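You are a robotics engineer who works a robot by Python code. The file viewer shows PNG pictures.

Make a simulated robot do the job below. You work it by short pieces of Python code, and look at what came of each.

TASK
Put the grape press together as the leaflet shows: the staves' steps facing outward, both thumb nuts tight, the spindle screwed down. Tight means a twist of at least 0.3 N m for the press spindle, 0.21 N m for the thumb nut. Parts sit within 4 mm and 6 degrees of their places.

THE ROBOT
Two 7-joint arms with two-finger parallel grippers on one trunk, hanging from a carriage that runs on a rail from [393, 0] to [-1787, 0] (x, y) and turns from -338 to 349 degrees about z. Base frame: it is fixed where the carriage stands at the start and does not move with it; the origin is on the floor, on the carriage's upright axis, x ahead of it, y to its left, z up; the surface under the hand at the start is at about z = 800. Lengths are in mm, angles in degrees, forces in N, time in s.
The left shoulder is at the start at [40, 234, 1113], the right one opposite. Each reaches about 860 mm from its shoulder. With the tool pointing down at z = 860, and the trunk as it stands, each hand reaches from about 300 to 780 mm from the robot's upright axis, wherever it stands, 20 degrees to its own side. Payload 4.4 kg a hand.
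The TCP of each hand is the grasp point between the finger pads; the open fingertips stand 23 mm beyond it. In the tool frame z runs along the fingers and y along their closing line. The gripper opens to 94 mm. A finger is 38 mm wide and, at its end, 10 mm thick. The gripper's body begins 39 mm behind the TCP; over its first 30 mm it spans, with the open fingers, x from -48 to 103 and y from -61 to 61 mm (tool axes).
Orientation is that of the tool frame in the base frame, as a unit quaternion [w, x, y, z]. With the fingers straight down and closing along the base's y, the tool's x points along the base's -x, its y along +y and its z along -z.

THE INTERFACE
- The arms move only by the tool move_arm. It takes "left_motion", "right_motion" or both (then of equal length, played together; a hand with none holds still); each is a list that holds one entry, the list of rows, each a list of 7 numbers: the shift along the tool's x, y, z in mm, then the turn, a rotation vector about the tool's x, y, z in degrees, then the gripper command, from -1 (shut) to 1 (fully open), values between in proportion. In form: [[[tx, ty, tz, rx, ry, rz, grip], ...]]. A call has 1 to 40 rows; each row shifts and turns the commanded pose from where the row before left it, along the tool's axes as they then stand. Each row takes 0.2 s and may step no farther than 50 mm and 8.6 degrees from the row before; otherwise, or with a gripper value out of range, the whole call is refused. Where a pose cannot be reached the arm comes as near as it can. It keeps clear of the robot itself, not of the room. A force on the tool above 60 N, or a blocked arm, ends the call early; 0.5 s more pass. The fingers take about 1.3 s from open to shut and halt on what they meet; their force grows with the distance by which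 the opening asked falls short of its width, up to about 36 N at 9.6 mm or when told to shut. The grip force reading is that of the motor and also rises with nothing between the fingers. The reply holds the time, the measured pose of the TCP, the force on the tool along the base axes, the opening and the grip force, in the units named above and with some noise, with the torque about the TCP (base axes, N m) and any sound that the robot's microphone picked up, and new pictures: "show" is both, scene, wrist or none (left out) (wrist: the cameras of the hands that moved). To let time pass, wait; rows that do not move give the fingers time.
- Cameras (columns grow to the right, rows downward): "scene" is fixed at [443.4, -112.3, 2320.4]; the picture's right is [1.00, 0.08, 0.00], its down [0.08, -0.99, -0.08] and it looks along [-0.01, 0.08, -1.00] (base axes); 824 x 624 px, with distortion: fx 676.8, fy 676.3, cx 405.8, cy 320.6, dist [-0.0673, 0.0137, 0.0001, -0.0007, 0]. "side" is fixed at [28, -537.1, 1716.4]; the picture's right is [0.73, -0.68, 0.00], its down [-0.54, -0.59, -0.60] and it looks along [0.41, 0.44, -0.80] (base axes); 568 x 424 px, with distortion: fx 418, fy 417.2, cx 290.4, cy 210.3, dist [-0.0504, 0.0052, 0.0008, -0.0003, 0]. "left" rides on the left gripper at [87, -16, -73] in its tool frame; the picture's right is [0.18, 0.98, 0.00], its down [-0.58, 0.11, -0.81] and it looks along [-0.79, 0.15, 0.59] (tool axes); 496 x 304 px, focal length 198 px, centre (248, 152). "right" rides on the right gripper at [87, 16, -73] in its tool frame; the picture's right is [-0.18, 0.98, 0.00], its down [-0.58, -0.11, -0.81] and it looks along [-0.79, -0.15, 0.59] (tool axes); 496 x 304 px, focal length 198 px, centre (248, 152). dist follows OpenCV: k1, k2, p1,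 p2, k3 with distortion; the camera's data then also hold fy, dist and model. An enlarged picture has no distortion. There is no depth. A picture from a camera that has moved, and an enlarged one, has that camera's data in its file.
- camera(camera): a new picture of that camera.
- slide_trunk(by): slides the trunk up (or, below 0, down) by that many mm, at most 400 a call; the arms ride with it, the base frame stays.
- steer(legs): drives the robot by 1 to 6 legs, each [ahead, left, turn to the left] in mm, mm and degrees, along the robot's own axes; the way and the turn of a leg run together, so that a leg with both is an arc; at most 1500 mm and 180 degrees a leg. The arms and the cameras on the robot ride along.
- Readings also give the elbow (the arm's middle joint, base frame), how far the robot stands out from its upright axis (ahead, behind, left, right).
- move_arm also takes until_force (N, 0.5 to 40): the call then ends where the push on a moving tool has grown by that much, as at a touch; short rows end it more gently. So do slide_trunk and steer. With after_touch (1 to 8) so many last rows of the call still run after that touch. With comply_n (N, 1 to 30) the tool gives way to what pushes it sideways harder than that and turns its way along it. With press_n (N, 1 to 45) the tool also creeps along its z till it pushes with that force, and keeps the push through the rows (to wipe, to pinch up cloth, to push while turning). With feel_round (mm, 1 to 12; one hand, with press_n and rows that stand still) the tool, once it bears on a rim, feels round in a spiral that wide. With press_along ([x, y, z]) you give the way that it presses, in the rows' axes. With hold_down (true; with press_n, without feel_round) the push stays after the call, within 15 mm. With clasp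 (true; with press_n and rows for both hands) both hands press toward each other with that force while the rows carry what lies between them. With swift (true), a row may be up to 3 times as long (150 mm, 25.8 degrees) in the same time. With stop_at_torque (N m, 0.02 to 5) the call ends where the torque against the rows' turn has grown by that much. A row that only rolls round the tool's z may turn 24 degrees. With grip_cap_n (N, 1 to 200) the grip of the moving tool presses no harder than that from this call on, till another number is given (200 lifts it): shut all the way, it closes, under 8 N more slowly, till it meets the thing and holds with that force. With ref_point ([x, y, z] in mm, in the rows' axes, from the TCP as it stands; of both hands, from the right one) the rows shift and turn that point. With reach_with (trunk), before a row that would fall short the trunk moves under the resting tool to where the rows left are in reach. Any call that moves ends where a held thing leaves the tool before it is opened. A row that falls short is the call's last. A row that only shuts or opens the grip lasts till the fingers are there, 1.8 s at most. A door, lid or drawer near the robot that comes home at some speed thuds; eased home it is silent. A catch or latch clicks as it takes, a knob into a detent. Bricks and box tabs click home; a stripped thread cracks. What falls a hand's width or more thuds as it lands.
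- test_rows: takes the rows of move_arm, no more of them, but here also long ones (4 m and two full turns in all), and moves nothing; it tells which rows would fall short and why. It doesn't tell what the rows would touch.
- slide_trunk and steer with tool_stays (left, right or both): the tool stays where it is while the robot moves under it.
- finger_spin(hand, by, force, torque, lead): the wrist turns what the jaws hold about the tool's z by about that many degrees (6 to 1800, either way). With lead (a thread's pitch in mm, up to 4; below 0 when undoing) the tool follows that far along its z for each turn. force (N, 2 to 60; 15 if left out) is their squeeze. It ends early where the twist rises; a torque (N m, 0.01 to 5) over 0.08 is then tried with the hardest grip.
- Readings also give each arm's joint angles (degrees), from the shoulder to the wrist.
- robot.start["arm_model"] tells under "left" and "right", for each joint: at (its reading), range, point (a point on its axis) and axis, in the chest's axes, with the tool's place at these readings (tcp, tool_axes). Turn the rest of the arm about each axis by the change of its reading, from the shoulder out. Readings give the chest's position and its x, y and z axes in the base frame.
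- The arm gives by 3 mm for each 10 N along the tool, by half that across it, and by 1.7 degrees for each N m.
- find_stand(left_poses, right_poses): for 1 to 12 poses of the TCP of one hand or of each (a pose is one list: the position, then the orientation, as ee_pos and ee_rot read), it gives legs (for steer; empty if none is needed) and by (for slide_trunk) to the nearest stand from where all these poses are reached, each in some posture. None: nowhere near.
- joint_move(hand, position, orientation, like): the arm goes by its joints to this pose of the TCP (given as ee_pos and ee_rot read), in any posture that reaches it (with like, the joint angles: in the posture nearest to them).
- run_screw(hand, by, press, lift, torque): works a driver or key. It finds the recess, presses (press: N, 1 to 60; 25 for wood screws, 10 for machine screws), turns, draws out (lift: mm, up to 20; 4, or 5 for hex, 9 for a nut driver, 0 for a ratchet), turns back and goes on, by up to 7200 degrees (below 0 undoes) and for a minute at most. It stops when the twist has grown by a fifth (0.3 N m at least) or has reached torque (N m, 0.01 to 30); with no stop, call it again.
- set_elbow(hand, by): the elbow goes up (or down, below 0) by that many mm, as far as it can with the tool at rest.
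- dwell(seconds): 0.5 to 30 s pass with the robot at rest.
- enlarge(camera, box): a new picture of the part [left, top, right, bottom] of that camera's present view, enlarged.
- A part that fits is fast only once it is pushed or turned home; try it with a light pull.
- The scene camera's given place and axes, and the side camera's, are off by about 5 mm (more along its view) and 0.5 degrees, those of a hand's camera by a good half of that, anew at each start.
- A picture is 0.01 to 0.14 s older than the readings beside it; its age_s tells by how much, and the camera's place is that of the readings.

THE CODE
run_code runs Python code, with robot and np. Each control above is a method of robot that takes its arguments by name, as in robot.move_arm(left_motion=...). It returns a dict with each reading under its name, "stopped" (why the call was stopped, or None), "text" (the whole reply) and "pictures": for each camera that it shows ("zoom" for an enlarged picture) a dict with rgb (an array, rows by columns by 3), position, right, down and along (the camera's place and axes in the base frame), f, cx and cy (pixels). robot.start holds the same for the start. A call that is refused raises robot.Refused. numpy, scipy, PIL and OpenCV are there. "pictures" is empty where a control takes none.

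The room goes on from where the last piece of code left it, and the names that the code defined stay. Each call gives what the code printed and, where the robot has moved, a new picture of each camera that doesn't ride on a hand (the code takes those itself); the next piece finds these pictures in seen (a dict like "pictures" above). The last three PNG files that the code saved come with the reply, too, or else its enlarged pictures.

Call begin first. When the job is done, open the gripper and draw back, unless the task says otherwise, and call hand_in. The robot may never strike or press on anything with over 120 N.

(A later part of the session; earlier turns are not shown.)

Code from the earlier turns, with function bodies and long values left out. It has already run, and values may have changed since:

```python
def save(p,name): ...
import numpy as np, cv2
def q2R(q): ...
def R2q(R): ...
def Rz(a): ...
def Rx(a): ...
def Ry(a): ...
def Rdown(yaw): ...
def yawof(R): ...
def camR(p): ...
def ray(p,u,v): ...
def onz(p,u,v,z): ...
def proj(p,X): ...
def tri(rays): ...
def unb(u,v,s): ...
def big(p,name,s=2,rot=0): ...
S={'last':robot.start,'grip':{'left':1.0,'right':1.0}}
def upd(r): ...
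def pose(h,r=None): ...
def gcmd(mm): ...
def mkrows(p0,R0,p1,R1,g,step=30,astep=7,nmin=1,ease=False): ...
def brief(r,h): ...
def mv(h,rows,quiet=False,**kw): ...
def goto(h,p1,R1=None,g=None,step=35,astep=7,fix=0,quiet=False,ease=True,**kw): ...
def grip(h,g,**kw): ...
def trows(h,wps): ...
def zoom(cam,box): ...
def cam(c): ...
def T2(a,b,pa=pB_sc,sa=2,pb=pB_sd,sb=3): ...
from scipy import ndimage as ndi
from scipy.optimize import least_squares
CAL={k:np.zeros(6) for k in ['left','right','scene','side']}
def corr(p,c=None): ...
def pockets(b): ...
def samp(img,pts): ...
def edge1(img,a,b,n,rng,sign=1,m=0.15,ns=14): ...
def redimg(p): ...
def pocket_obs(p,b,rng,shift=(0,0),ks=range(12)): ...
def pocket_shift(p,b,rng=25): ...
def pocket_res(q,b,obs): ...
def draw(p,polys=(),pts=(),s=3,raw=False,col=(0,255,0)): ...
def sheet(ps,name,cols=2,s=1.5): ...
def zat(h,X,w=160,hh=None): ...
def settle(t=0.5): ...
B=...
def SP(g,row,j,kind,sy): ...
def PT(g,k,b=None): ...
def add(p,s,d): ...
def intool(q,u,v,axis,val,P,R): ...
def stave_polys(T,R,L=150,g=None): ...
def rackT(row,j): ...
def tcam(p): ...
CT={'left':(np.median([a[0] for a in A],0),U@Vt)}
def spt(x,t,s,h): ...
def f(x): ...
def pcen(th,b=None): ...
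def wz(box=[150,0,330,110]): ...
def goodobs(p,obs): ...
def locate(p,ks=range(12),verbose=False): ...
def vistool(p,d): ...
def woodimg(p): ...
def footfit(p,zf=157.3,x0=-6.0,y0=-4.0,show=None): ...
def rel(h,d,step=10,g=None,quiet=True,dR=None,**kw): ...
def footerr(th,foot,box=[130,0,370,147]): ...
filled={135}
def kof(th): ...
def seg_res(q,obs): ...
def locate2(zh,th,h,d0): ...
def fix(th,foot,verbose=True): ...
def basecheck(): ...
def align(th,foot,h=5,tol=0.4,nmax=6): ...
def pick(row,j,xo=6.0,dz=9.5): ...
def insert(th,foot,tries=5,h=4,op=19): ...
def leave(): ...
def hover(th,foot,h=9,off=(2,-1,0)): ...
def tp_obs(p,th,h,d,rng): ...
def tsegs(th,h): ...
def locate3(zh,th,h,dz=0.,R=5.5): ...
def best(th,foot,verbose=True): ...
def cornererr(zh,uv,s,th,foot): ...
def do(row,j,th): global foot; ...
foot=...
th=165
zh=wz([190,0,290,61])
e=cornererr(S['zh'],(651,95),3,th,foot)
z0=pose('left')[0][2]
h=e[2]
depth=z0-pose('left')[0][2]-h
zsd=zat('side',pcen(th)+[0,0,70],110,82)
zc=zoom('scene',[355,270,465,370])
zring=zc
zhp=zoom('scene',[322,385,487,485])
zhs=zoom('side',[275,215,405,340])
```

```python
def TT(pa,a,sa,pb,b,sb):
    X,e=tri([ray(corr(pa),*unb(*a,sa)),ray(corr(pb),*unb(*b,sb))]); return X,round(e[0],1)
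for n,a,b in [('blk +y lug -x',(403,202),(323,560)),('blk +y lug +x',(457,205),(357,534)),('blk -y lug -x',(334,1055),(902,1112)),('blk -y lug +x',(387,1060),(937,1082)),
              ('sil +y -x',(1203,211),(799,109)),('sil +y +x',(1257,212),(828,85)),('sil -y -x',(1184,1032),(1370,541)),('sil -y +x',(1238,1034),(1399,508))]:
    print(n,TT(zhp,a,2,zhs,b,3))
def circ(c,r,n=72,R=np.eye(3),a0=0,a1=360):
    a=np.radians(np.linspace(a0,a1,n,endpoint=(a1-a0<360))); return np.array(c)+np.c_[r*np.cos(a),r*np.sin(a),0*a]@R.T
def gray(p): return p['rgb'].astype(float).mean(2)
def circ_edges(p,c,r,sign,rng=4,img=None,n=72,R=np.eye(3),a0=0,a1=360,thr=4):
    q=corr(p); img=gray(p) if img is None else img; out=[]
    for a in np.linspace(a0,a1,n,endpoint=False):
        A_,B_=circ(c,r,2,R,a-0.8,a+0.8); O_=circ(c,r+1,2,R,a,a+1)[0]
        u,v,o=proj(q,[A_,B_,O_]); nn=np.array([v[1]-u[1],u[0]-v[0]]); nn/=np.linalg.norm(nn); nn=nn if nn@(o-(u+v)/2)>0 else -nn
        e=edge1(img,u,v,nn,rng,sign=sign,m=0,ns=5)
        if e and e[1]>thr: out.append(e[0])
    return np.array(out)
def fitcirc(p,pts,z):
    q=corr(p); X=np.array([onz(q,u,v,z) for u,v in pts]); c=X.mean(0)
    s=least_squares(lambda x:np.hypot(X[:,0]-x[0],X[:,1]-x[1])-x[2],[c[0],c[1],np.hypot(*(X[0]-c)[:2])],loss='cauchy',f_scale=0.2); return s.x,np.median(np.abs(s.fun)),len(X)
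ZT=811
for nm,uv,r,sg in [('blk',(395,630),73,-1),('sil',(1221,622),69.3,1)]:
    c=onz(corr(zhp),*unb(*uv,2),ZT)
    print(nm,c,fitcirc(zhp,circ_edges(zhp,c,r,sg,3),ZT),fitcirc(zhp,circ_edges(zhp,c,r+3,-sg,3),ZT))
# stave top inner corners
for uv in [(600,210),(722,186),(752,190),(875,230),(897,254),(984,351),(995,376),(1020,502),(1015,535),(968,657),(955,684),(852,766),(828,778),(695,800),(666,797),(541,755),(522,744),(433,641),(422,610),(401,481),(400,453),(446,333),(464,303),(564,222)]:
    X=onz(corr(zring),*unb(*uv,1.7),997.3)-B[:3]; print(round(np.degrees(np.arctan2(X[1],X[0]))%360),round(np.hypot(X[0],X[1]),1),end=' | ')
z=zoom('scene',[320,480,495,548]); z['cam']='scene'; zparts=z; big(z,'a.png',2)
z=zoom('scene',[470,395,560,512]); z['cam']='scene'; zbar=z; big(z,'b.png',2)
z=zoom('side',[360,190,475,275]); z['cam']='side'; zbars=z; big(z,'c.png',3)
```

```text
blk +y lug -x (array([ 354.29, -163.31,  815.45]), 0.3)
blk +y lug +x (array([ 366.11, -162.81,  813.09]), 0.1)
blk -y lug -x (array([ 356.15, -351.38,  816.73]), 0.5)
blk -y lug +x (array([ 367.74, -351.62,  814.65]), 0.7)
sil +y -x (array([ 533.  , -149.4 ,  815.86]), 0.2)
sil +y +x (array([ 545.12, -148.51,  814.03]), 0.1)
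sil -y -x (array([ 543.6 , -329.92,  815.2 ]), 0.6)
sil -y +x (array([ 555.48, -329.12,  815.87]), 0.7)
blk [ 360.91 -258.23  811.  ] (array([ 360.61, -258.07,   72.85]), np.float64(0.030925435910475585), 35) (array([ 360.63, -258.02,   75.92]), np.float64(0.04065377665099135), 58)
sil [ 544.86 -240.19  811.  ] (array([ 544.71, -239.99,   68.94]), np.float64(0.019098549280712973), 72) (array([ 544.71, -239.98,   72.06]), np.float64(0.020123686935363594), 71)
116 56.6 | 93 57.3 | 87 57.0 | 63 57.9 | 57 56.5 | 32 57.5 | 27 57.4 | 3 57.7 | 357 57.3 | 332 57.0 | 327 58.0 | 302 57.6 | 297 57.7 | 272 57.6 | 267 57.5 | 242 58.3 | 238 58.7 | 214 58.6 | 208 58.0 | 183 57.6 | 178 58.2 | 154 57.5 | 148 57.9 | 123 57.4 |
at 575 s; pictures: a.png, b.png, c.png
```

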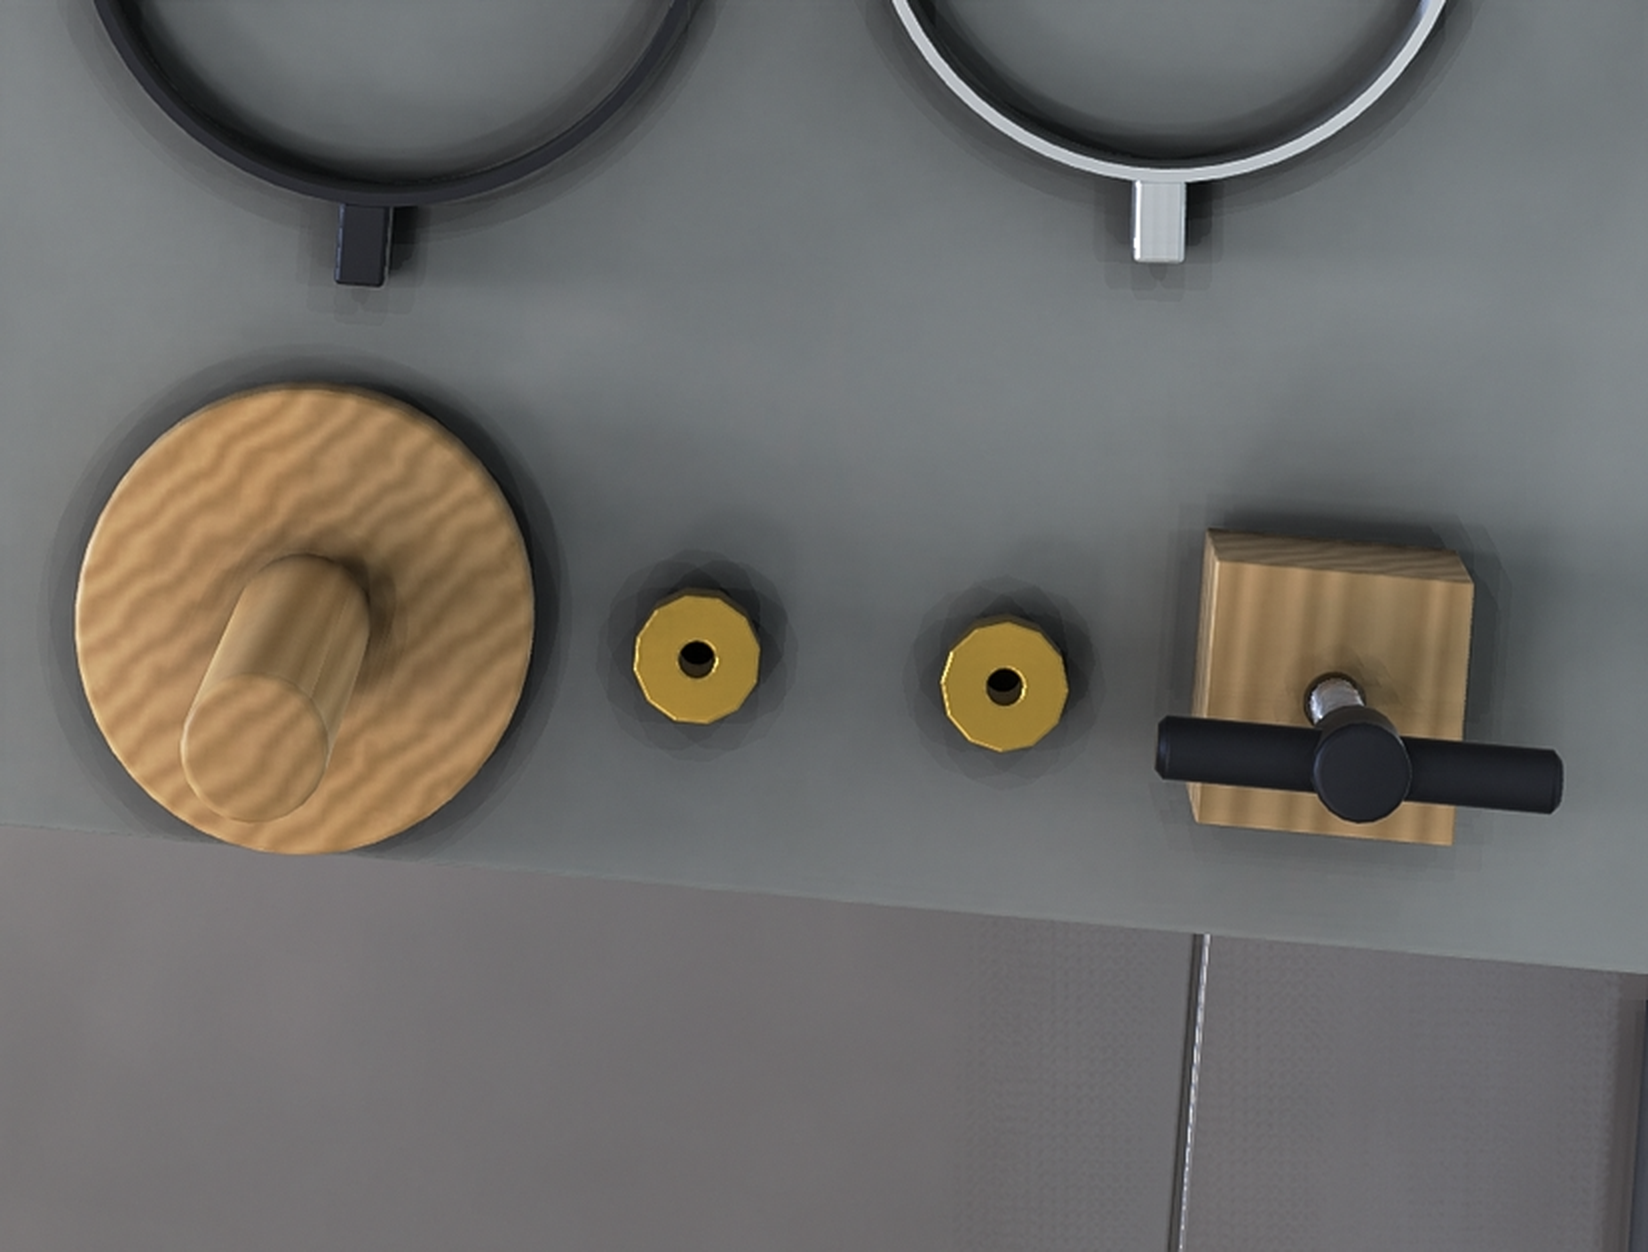

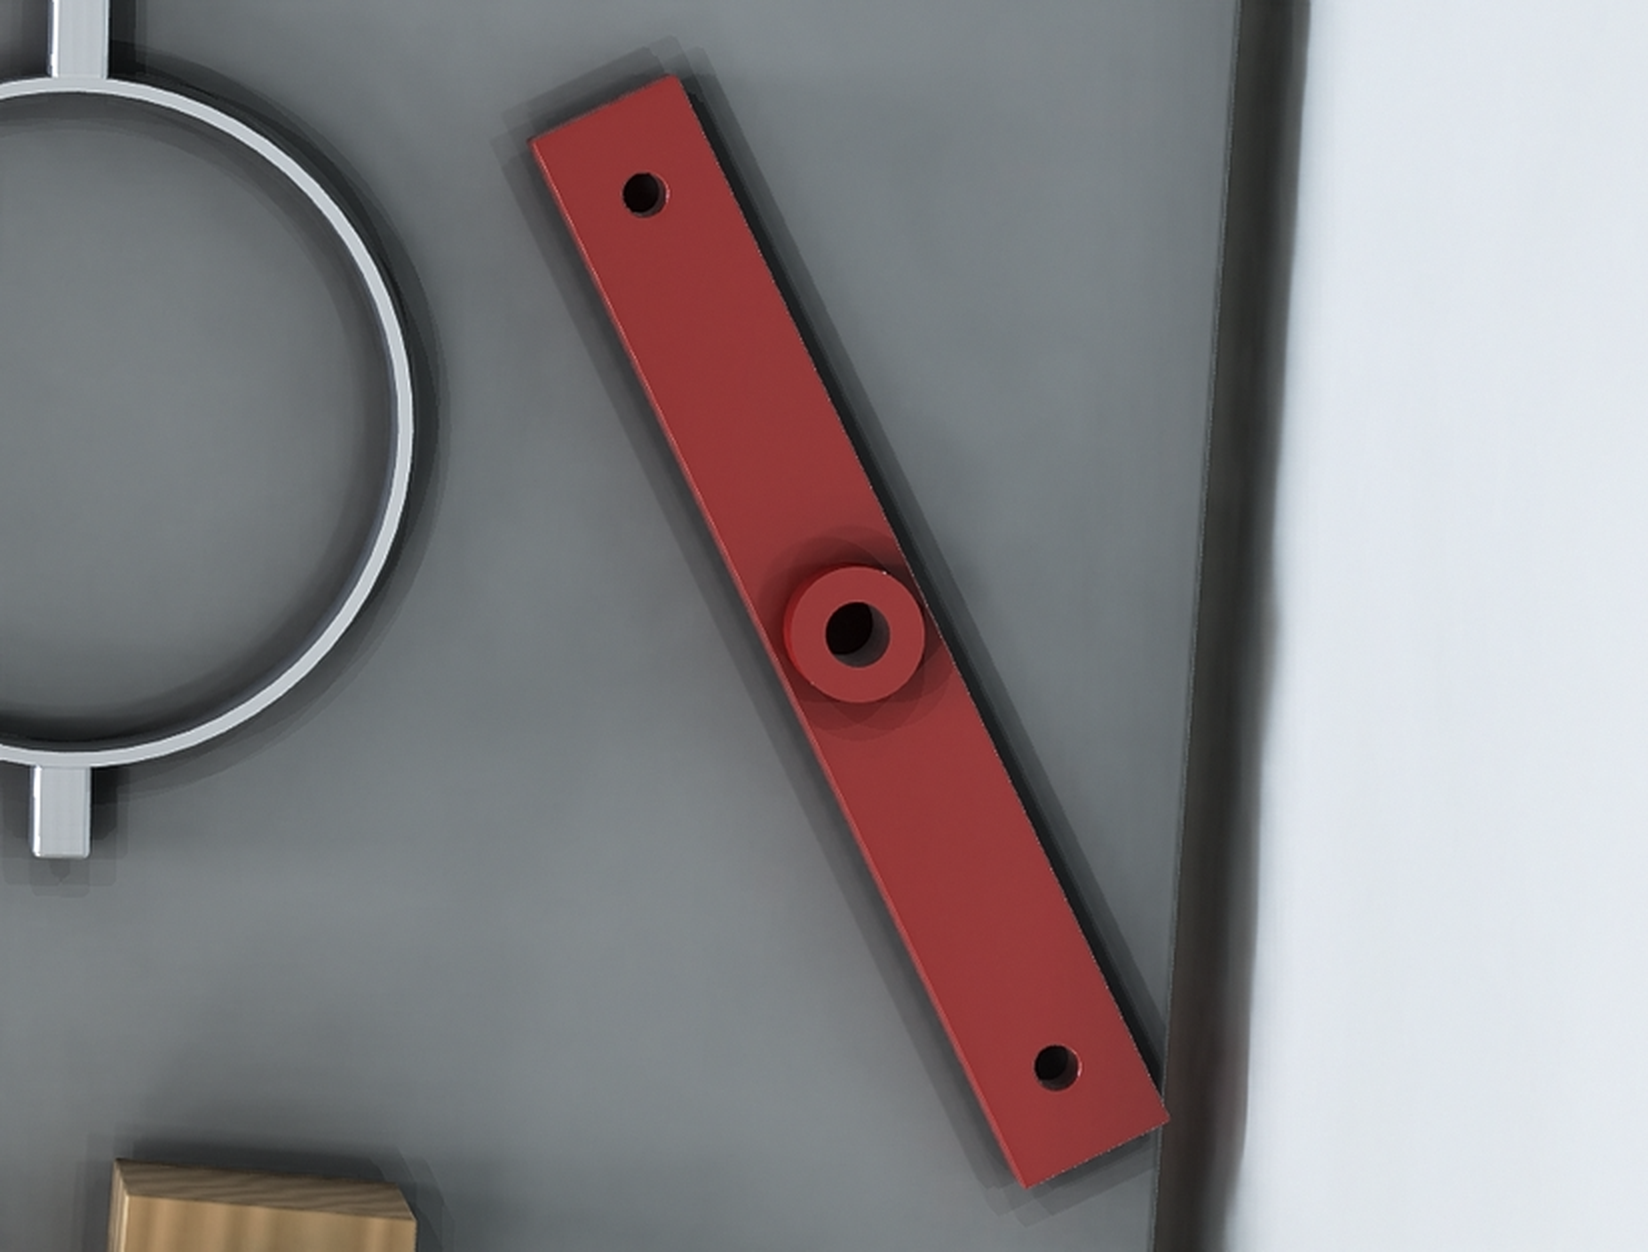

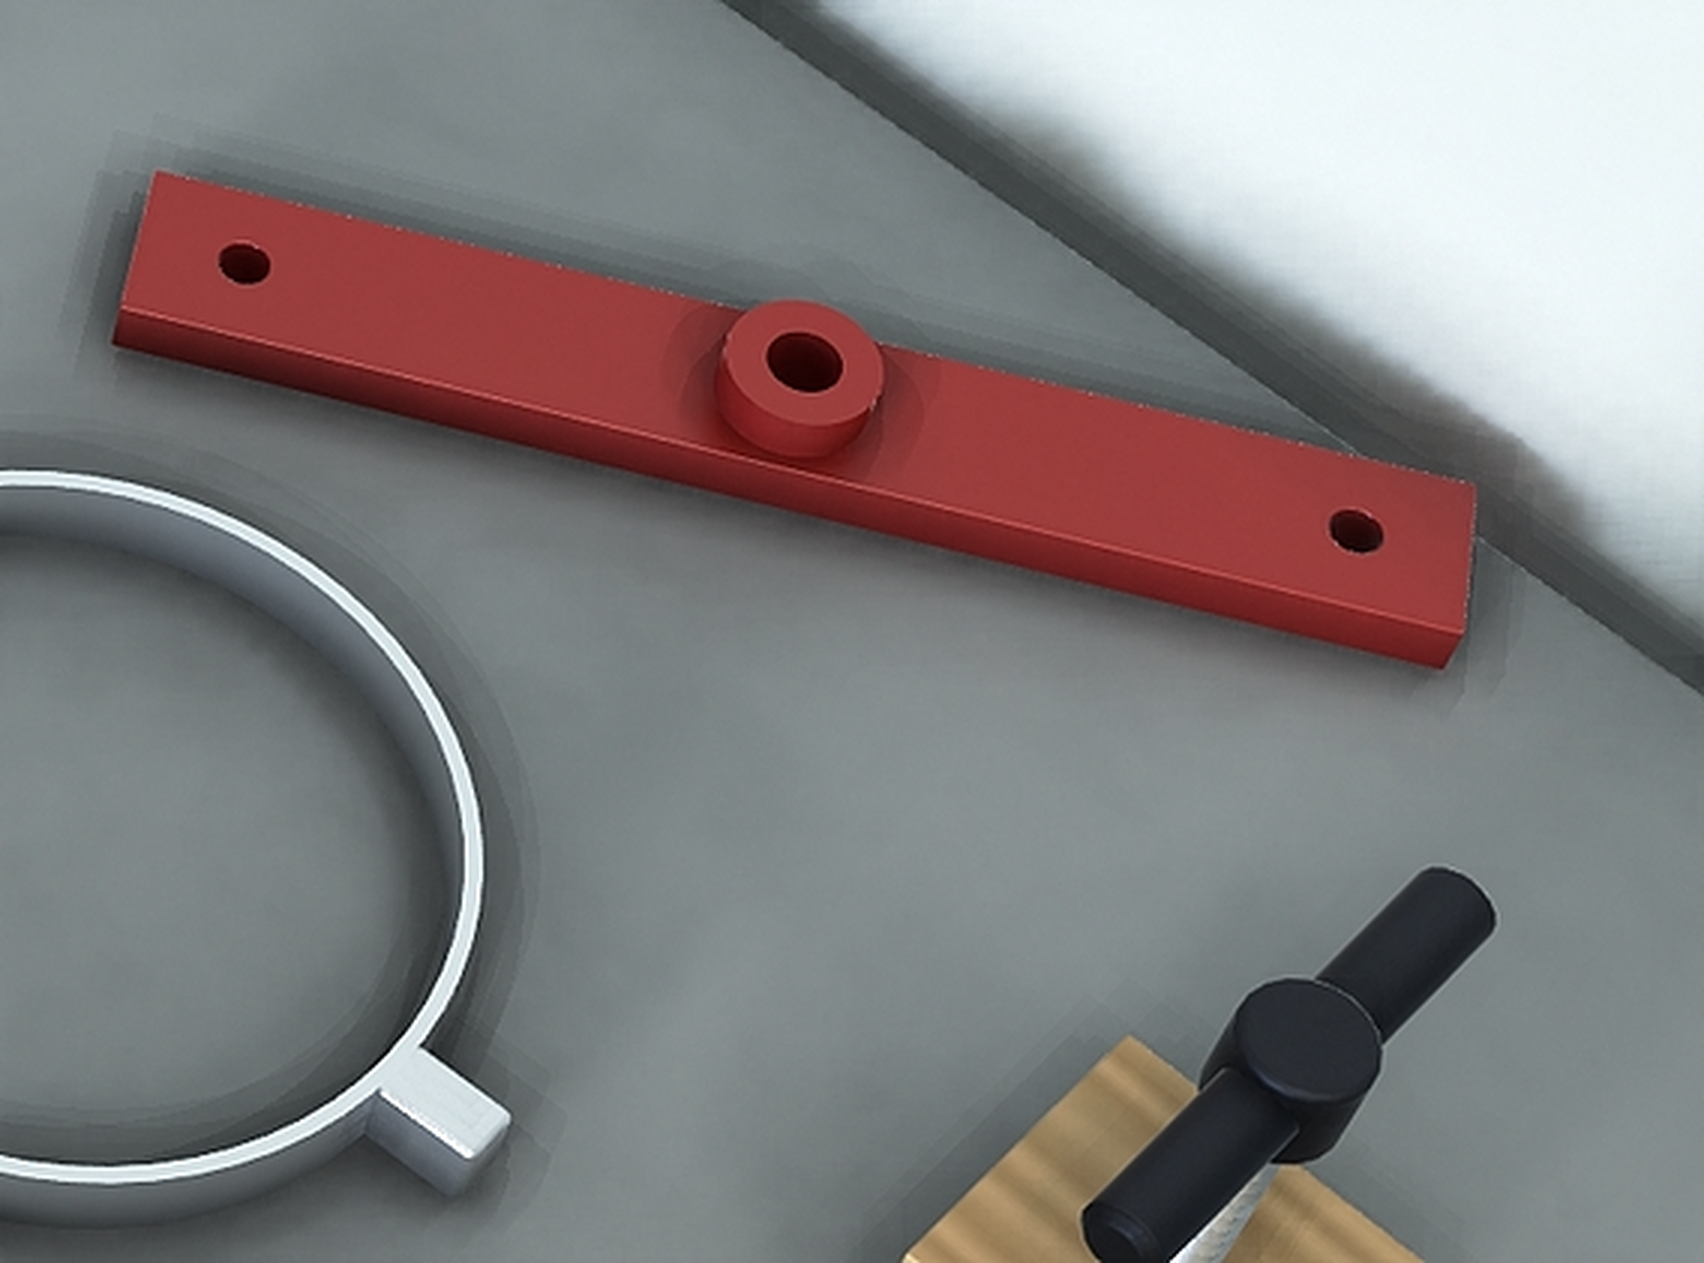

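```python
ZT=814.7
cb,_,_=fitcirc(zhp,circ_edges(zhp,[360.6,-257.7,ZT],75.8,1,3),ZT); cs,_,_=fitcirc(zhp,circ_edges(zhp,[544.4,-239.6,ZT],68.8,1,3),ZT); print(cb,cs)
r=goto('right',[380,-400,1200],0)
r=upd(robot.slide_trunk(by=-100)); brief(r,'left')
CS=np.r_[cs[:2],ZT]
plan=[([440,-240,1030],0),([400,-260,960],0),([480,-340,1060],45),([545,-330,1040],90),([545,-390,1040],90),([600,-300,1050],135),([470,-190,1090],-45),([380,-240,1100],0)]
print(trows('right',plan))
VH=[]
for P,yaw in plan:
    r=goto('right',P,yaw); settle()
    if r.get('stopped'): break
    VH.append(zat('right',CS,200))
sheet(VH,'a.png',3,1.1)
```

```text
[ 360.85 -257.66   75.74] [ 544.47 -239.68   68.78]
t=577.3 right p=[ 378.2 -400.  1199.3] yaw=0.1 tilt=0.4 F=[-0.4, -1.2, -0.2] T=[0.03, 0.02, 0.02] op=93.7 gf=0.0
t=579.2 left p=[ 399.3  401.4 1051.2] yaw=-89.7 tilt=0.2 F=[-0.9, 0.5, -0.4] T=[0.0, 0.01, -0.03] op=23.9 gf=0.1
every row is in reach
t=581.2 right p=[ 438.  -238.1 1030. ] yaw=0.0 tilt=0.1 F=[-0.5, 0.2, -0.8] T=[0.02, 0.0, -0.05] op=93.7 gf=0.0
t=583.0 right p=[ 400.  -259.9  960.8] yaw=-0.0 tilt=0.3 F=[0.9, 0.6, -0.9] T=[0.0, 0.0, -0.02] op=93.7 gf=0.1
t=585.7 right p=[ 480.4 -341.  1059.9] yaw=44.8 tilt=0.1 F=[-0.4, 0.5, -0.6] T=[-0.02, 0.01, -0.01] op=93.7 gf=0.1
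t=588.5 right p=[ 545.4 -329.3 1040.6] yaw=90.2 tilt=0.1 F=[-0.6, -0.3, -0.9] T=[-0.01, 0.02, 0.03] op=93.7 gf=0.0
t=590.1 right p=[ 545.1 -391.5 1039.2] yaw=90.0 tilt=0.1 F=[0.0, -0.5, 0.4] T=[0.03, 0.06, 0.01] op=93.7 gf=0.0
t=592.9 right p=[ 600.2 -298.8 1050.8] yaw=135.1 tilt=0.4 F=[-0.2, -0.9, -0.7] T=[-0.01, -0.01, -0.01] op=93.7 gf=0.0
t=596.6 right p=[ 531.5 -242.6 1070. ] yaw=-132.9 tilt=0.4 F=[-0.3, -0.2, -0.2] T=[0.0, -0.01, 0.0] op=93.7 gf=0.0 | right hand out of reach, approached as far as the arm can: row 15 (row 15: joint 7 at its end (1 is at the shoulder); short by 4.0 mm and 5.0 degrees)
t=597.9 right p=[ 530.7 -242.8 1067.1] yaw=-132.4 tilt=0.5 F=[-0.3, -0.1, -0.9] T=[0.0, -0.04, -0.02] op=93.7 gf=0.2 | right hand out of reach, approached as far as the arm can: row 2 (row 2: joint 7 at its end (1 is at the shoulder); short by 5.0 mm and 5.0 degrees)
at 598 s; pictures: scene, side, a.png
```

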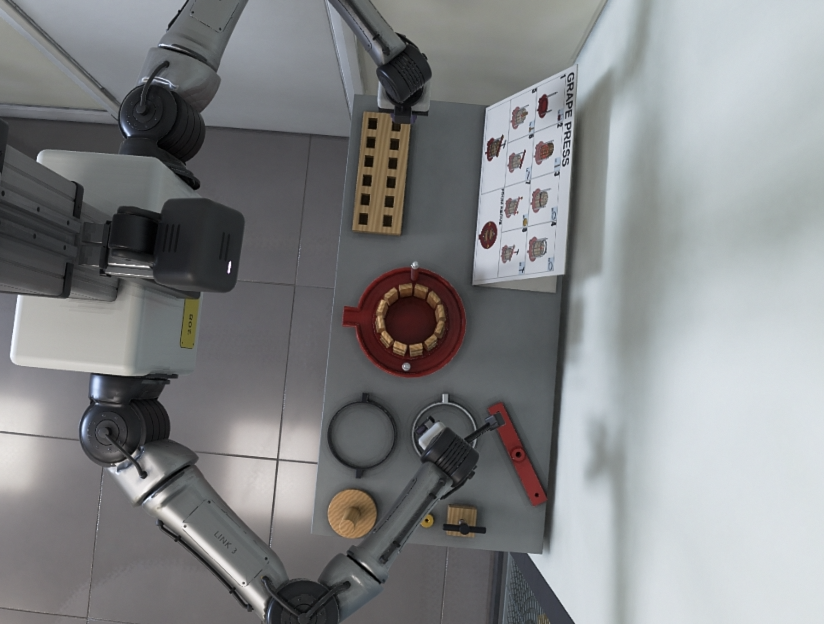

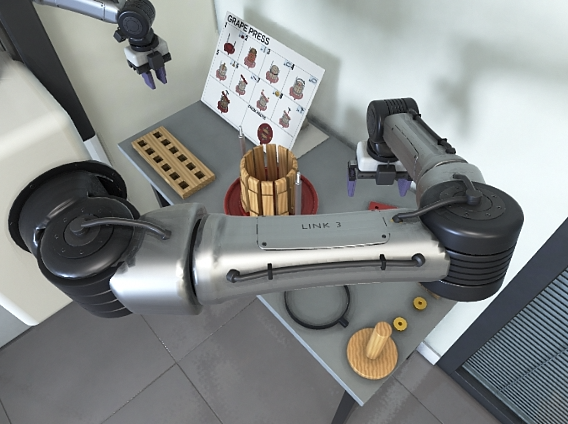

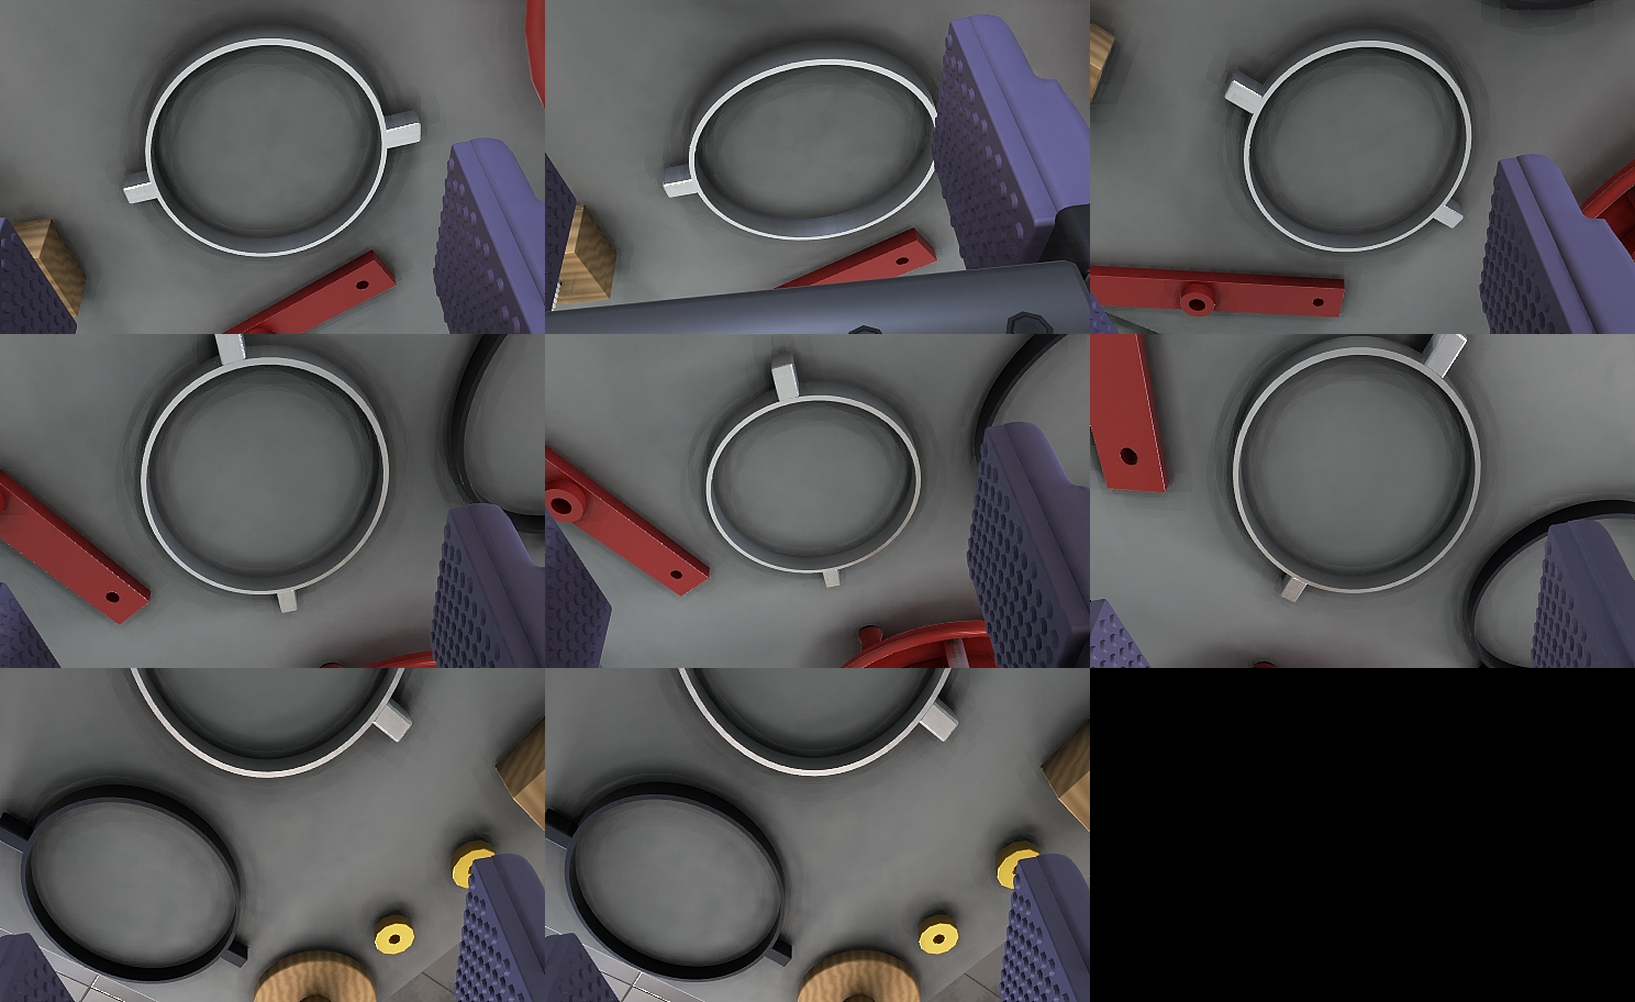

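```python
def uyaw(h):
    y=yawof(pose(h)[1]); j7=S['last'][h+'_joint angles'][6]
    ref=(j7-80) if h=='left' else (60-j7)
    return y+360*round((ref-y)/360)
print(S['last']['right_joint angles'],uyaw('right'),uyaw('left'))
def gy(h,P,yaw,**kw):
    P0,_=pose(h); y0=uyaw(h); n=max(1,int(np.ceil(abs(yaw-y0)/130))); q=kw.pop('quiet',False)
    for i in range(1,n+1):
        r=goto(h,P0+(np.array(P,float)-P0)*i/n,y0+(yaw-y0)*i/n,quiet=q or i<n,**kw)
        if r['stopped']: break
        if 'out of reach' in r['text']: brief(r,h); r['stopped']='reach'; break
    return r
def ridge_pts(p,c,r,rng,n=60):
    q=corr(p); img=ndi.gaussian_filter(p['rgb'].astype(float)[...,1],1.0); H,W=img.shape; out=[]
    for a in np.linspace(0,360,n,endpoint=False):
        u,o=proj(q,[circ(c,r,1,a0=a,a1=a+360)[0],circ(c,r+1,1,a0=a,a1=a+360)[0]]); d=(o-u)/np.linalg.norm(o-u)
        ds=np.arange(-rng,rng,0.2); P=u+ds[:,None]*d
        if P.min()<1 or P[:,0].max()>W-2 or P[:,1].max()>H-2: continue
        v=samp(img,P); i=v.argmax(); 
        if v[i]-np.median(v)<35: continue
        th_=v[i]-0.4*(v[i]-np.median(v)); lo=i; hi=i
        while lo>0 and v[lo]>th_: lo-=1
        while hi<len(v)-1 and v[hi]>th_: hi+=1
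        if lo==0 or hi==len(v)-1 or (hi-lo)*0.2>11: continue
        out.append(u+d*(ds[lo]+ds[hi])/2)
    return np.array(out)
PTS=[ridge_pts(p,CS,70.35,14) for p in VH[:7]]; print([len(x) for x in PTS])
def planeX(q,pts,z):
    R=camR(q); d=np.c_[(pts[:,0]-q['cx'])/q['f'],(pts[:,1]-q['cy'])/q['f'],np.ones(len(pts))]@R; o=q['position']; return o+d*((z-o[2])/d[:,2])[:,None]
lugs={0:[((124,187),(549.5-6,-329.5)),((127,204),(549.5+6,-329.1)),((421,126),(533.1,-149.4)),((419,141),(545.1,-148.6))],}
pr=cam('right'); pr['cam']='right'; big(pr,'a.png',3)
A=[(p['tool'][1].T@(p['position']-p['tool'][0]),camR(p)@p['tool'][1]) for p in VH]
U,_,Vt=np.linalg.svd(np.mean([a[1] for a in A],0)); CT['right']=(np.array([87.47,16.55,-73.5]),U@Vt); print(np.mean([a[0] for a in A],0),U@Vt)
def f(x):
    c=x[:6]; cen=x[6:9]; pp=x[9:].reshape(-1,3); out=[]
    for p,pts,d in zip(VH,PTS,pp):
        q=corr(p,c); q['position']=q['position']+d; X=planeX(q,pts,cen[2]); out.append((np.hypot(X[:,0]-cen[0],X[:,1]-cen[1])-70.35)/0.25)
    return np.concatenate(out+[c[:3]/3,c[3:]/0.3,(cen-CS)/[2,2,1.5],pp.ravel()/0.7])
sol=least_squares(f,np.r_[np.zeros(6),CS,np.zeros(21)],loss='soft_l1'); print(sol.x[:9],np.median(np.abs(sol.fun)),sol.x[9:].reshape(-1,3)); CAL['right']=sol.x[:6]
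```

```text
[94.0, 44.4, -111.4, 99.8, 89.3, -71.3, -172.5] 227.54057104536557 -89.83791739798886
[58, 55, 56, 58, 50, 58, 22]
[ 86.97  16.58 -73.76] [[-0.18  0.98  0.  ]
 [-0.58 -0.11 -0.81]
 [-0.79 -0.15  0.59]]
[   2.5     1.55    1.02    0.11    0.07    0.26  544.9  -240.86  814.6 ] 0.16657975080124743 [[ 0.22  0.19 -0.56]
 [-0.32 -1.03 -0.23]
 [ 0.89  0.59  0.32]
 [-0.58 -0.08  0.  ]
 [ 0.03 -0.31  0.93]
 [-0.41  0.05 -0.61]
 [ 0.27  0.45  0.32]]
at 598 s; pictures: a.png
```

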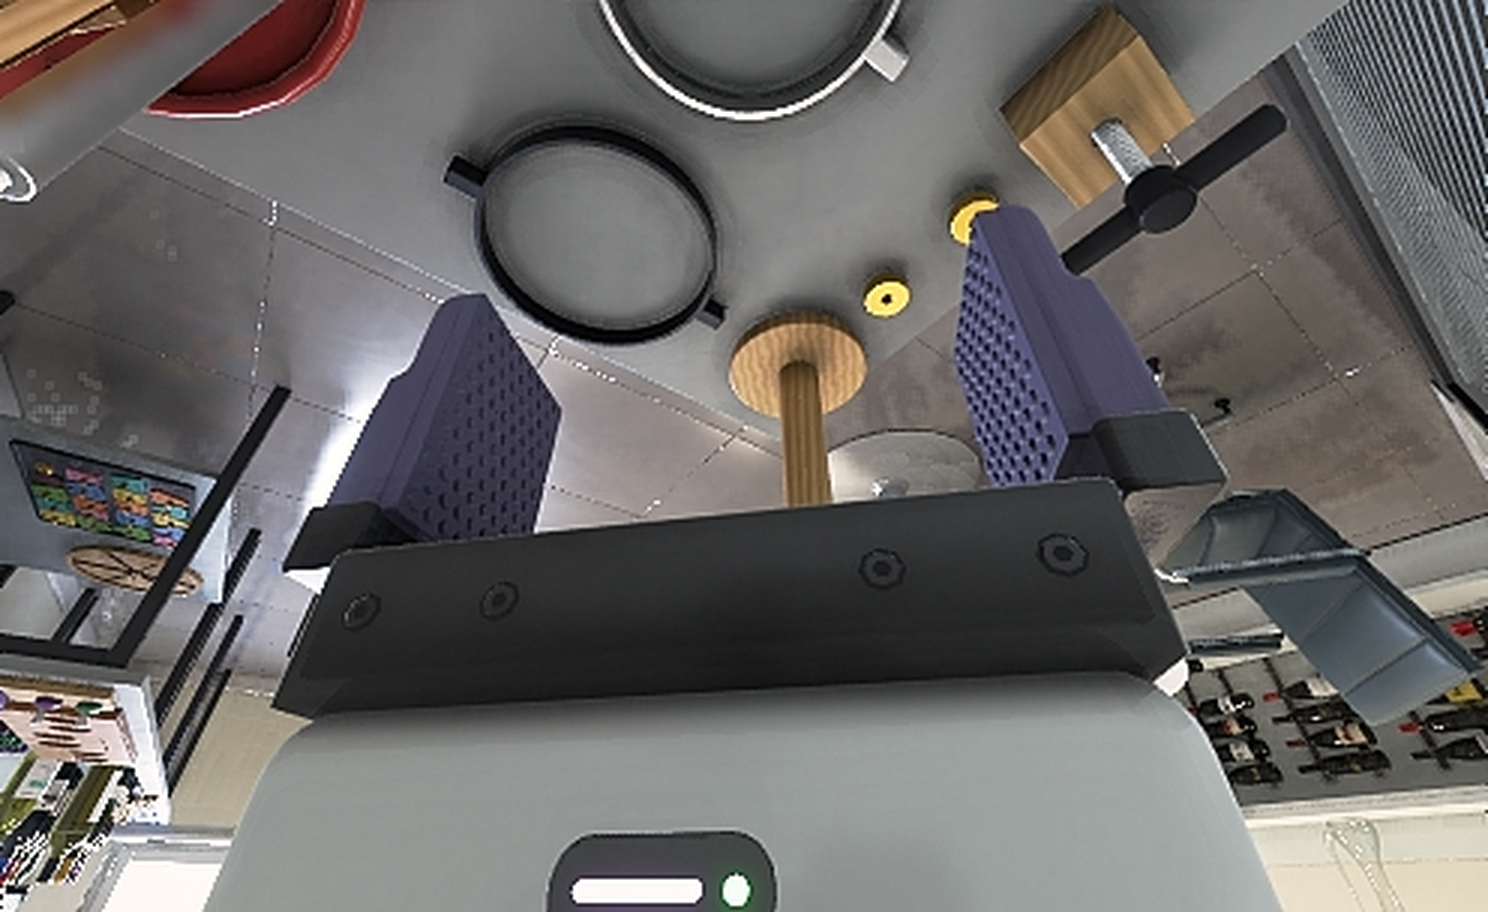

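```python
q=tcam(pr); I3=np.eye(3); Z3=np.zeros(3)
for n,uv,ax,val in [('farL',(562,410),0,-19),('farR',(953,352),0,-19),('tipL',(486,295),0,19),('tipR',(976,208),0,19),('railL',(337,552),2,-39),('railR',(1112,478),2,-39)]:
    print(n,intool(q,*unb(*uv,3),ax,val,Z3,I3))
CB=np.array([360.85,-257.66,ZT]); aB=90.5
def dirv(a): return np.array([np.cos(np.radians(a)),np.sin(np.radians(a)),0])
Pg=CB+97.5*dirv(aB); Pg[2]=826
r=gy('right',[430,-260,1060],90.5,g=gcmd(34))
print(trows('right',[([Pg[0],Pg[1]-20,1000],aB),([Pg[0],Pg[1],900],aB),(Pg,aB)]))
r=gy('right',[Pg[0]-10,Pg[1]-20,1000],aB)
r=gy('right',[Pg[0],Pg[1],870],aB,step=20); settle(); print(S['last']['right_elbow'])
z=zat('right',CB+80*dirv(aB),220)
def hoop_polys(c,a,ri,ro,rl,R=None):
    R=Rz(a) if R is None else R
    return [circ(c,ri,R=R),circ(c,ro,R=R)]+[np.array([c+R@[s*ro,-6,0],c+R@[s*rl,-6,0],c+R@[s*rl,6,0],c+R@[s*ro,6,0]]) for s in(1,-1)]
draw(z,hoop_polys(CB,aB,72.7,75.8,94.2),s=3).save('a.png')
```

```text
farL [-19.   -48.14  25.59]
farR [-19.    48.62  27.46]
tipL [ 19.   -46.75  23.69]
tipR [19.   48.82 25.23]
railL [ 28.37 -44.48 -39.  ]
railR [ 27.4   47.11 -39.  ]
t=603.9 right p=[ 429.6 -260.7 1060.5] yaw=90.5 tilt=0.1 F=[0.7, -0.9, 0.5] T=[0.01, -0.01, 0.01] op=34.4 gf=0.2
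every row is in reach
t=605.4 right p=[ 348.4 -178.8  999.8] yaw=90.3 tilt=0.1 F=[0.4, 0.0, 0.5] T=[0.01, 0.01, -0.04] op=34.4 gf=0.0
t=607.6 right p=[ 361.8 -162.9  869.7] yaw=90.5 tilt=0.2 F=[1.1, 0.1, -0.3] T=[0.01, 0.01, -0.01] op=34.4 gf=0.1
[327.9, -443.4, 1192.6]
at 608 s; pictures: scene, side, a.png
```

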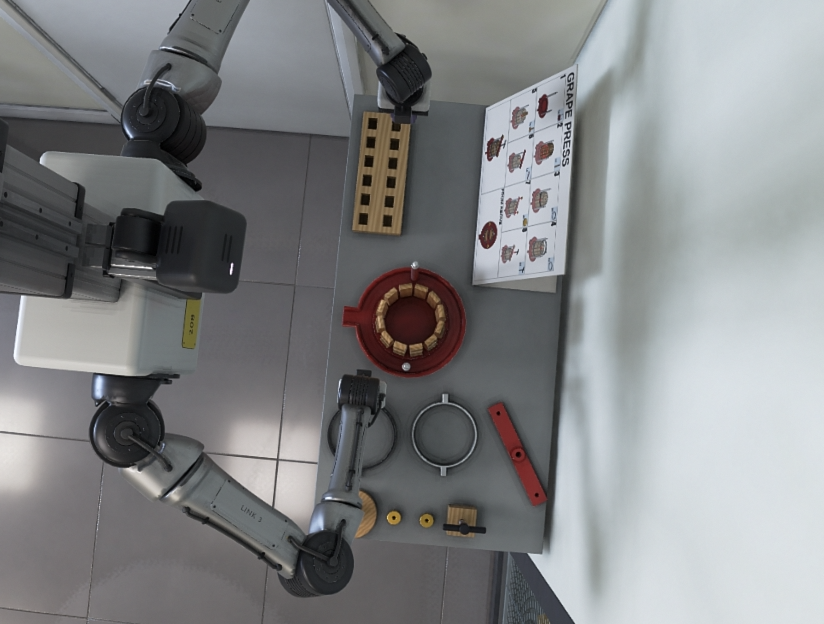

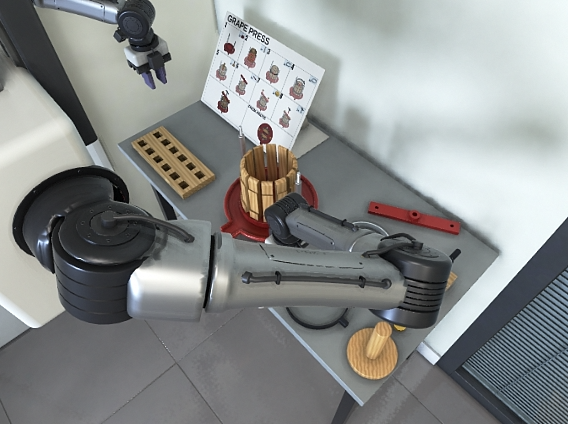

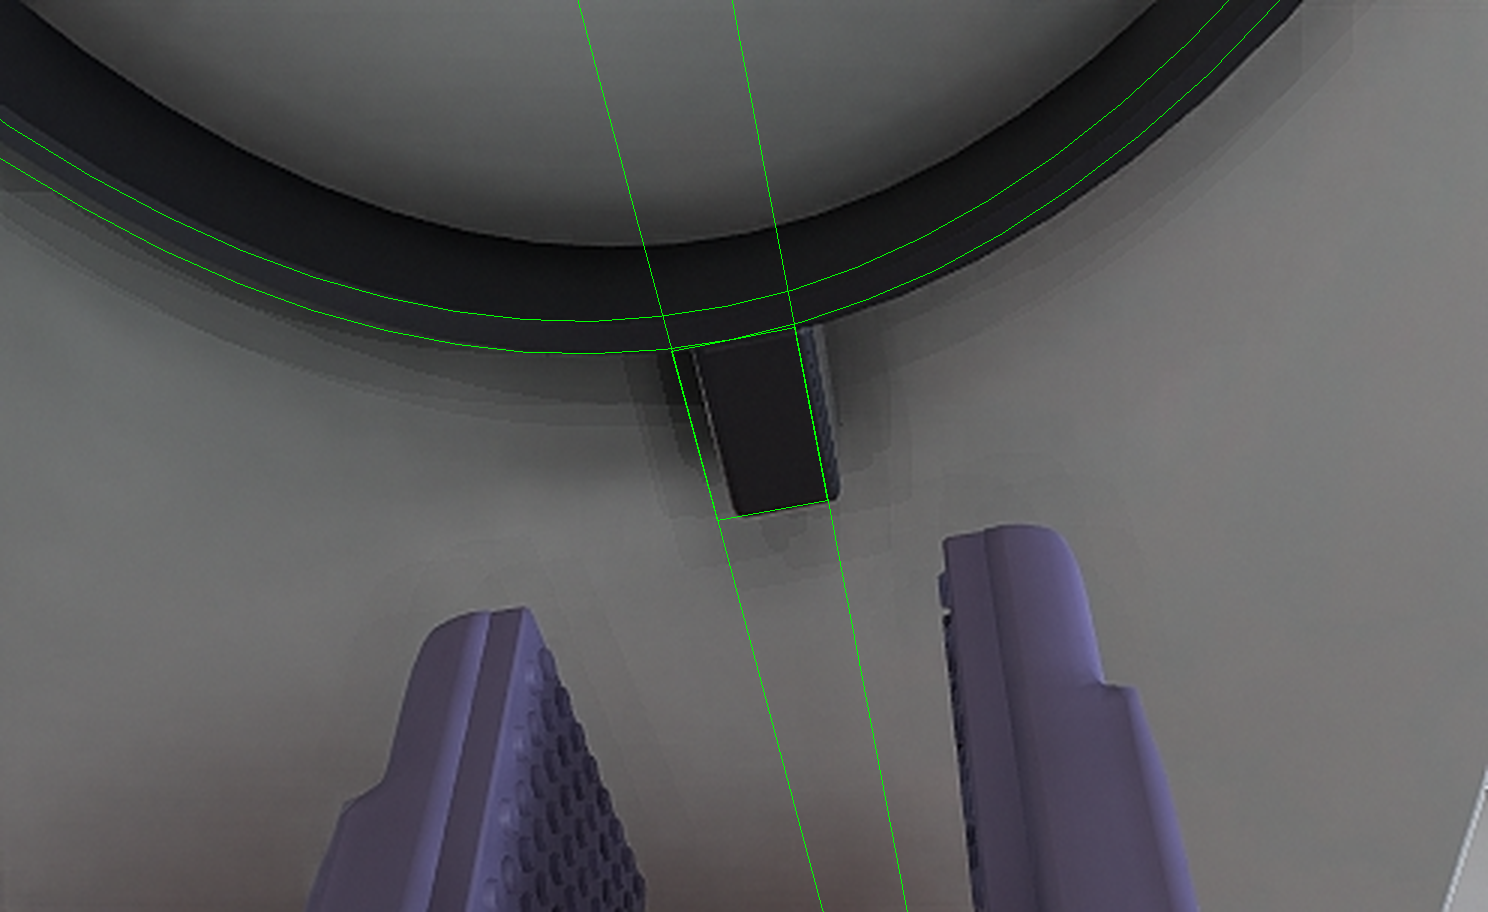

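```python
FP=[((562,410),(-19,-47.6,22.5)),((953,352),(-19,47.6,22.5)),((486,295),(19,-47.6,21.5)),((976,208),(19,47.6,21.5)),((337,552),(22.5,-50,-39)),((1112,478),(22.5,50,-39))]
def f2(x):
    q=dict(pr); q['position']=CT['right'][0]; q['right'],q['down'],q['along']=CT['right'][1]; q=corr(q,x[:6])
    return np.r_[f(x),np.concatenate([(proj(q,X)[0]-unb(*uv,3))/1.0 for uv,X in FP])]
sol=least_squares(f2,sol.x,loss='soft_l1'); print(sol.x[:9],sol.fun[-12:],sol.x[9:].reshape(-1,3)); CAL['right']=sol.x[:6]
draw(z,hoop_polys(CB,aB,72.7,75.8,94.2),s=3).save('a.png')
q=corr(z); X=[onz(q,*unb(*uv,3),ZT) for uv in [(737,517),(841,499)]]; print(X, np.mean(X,0)-(CB+94.2*dirv(aB)))
print(vistool(z,np.zeros(3))[0],pose('right')[0])
```

```text
[   2.77    4.1    -0.62    0.12    0.02    0.28  544.95 -240.78  817.5 ] [ 0.42 -0.12 -1.06  1.95 -1.29 -0.82 -2.29  0.78  0.9   0.94  1.18 -0.6 ] [[ 0.12  0.26 -0.63]
 [-0.48 -0.9  -0.28]
 [ 0.79  0.54  0.26]
 [-0.52 -0.16 -0.07]
 [ 0.03 -0.4   0.87]
 [-0.25  0.01 -0.69]
 [ 0.35  0.69  0.23]]
[array([ 364.24, -161.32,  814.7 ]), array([ 352.74, -161.35,  814.7 ])] [-1.54  2.13  0.  ]
[ 361.3  -158.33  869.2 ] [ 361.4 -162.4  869.8]
at 608 s; pictures: a.png
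```

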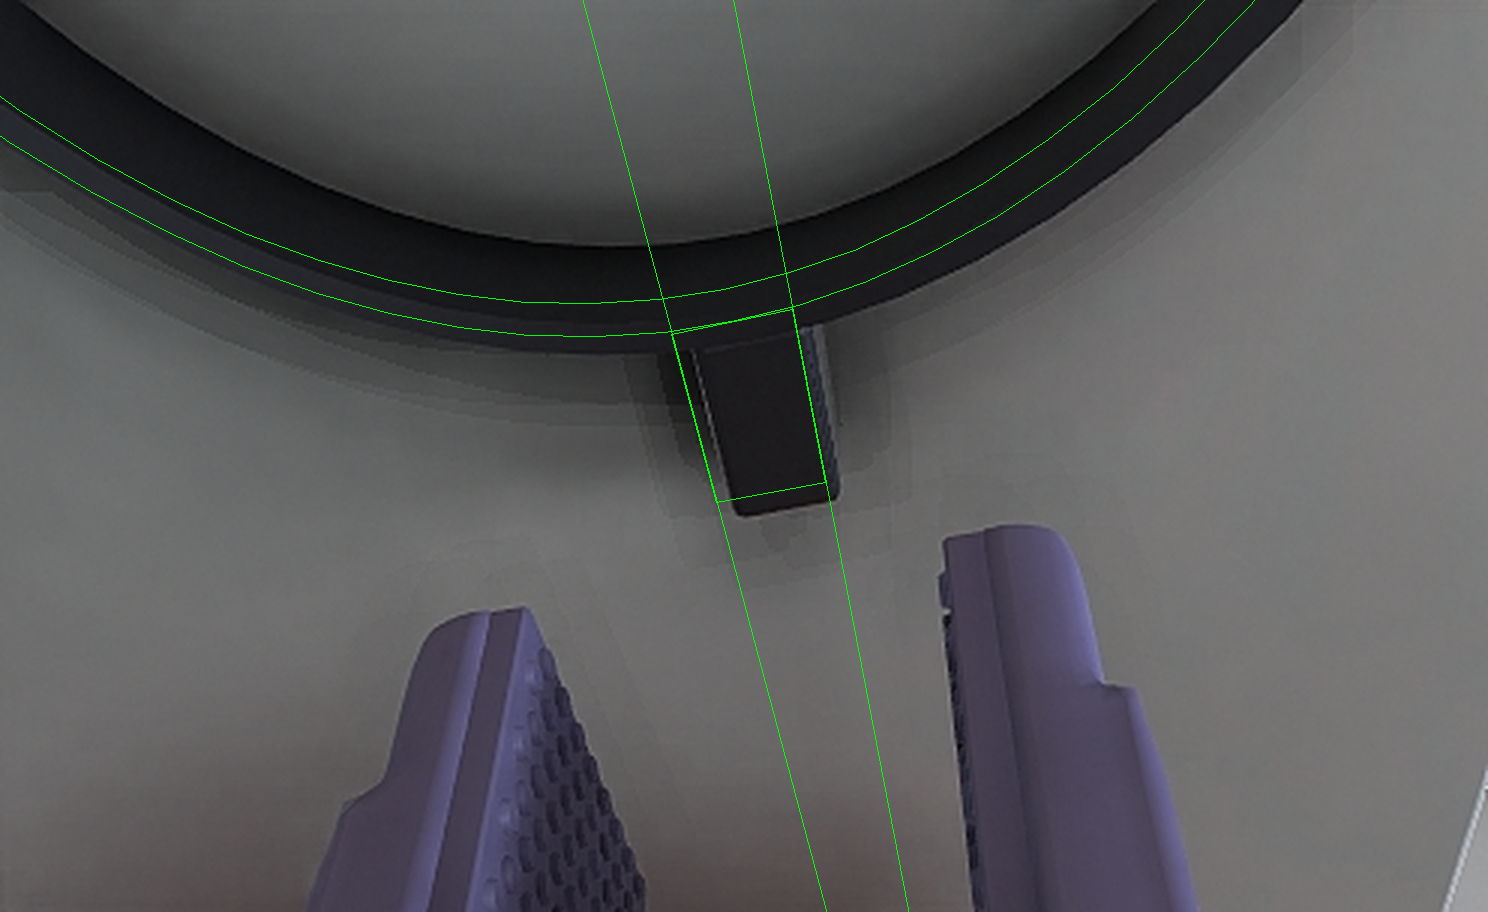

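```python
rel('right',[-2.8,-1.5,-25],step=10)
r=rel('right',[0,0,-25],step=2,until_force=3,quiet=False); settle(); print(pose('right')[0])
def rz(box): 
    z=zoom('right',box); z['cam']='right'; z['tool']=pose('right'); return z
z=rz([130,0,370,147]); big(z,'a.png',3)
```

```text
t=612.3 right p=[ 359.  -161.9  823.4] yaw=90.5 tilt=0.1 F=[0.0, -1.0, 1.9] T=[-0.04, 0.0, 0.0] op=34.4 gf=0.1 STOP:stopped in row 13 (right hand): the force on the tool changed by as much as was asked; the commanded pose now lies on the row's line, as far along as the tool got
[ 359.  -162.   823.4]
at 613 s; pictures: scene, side, a.png
```

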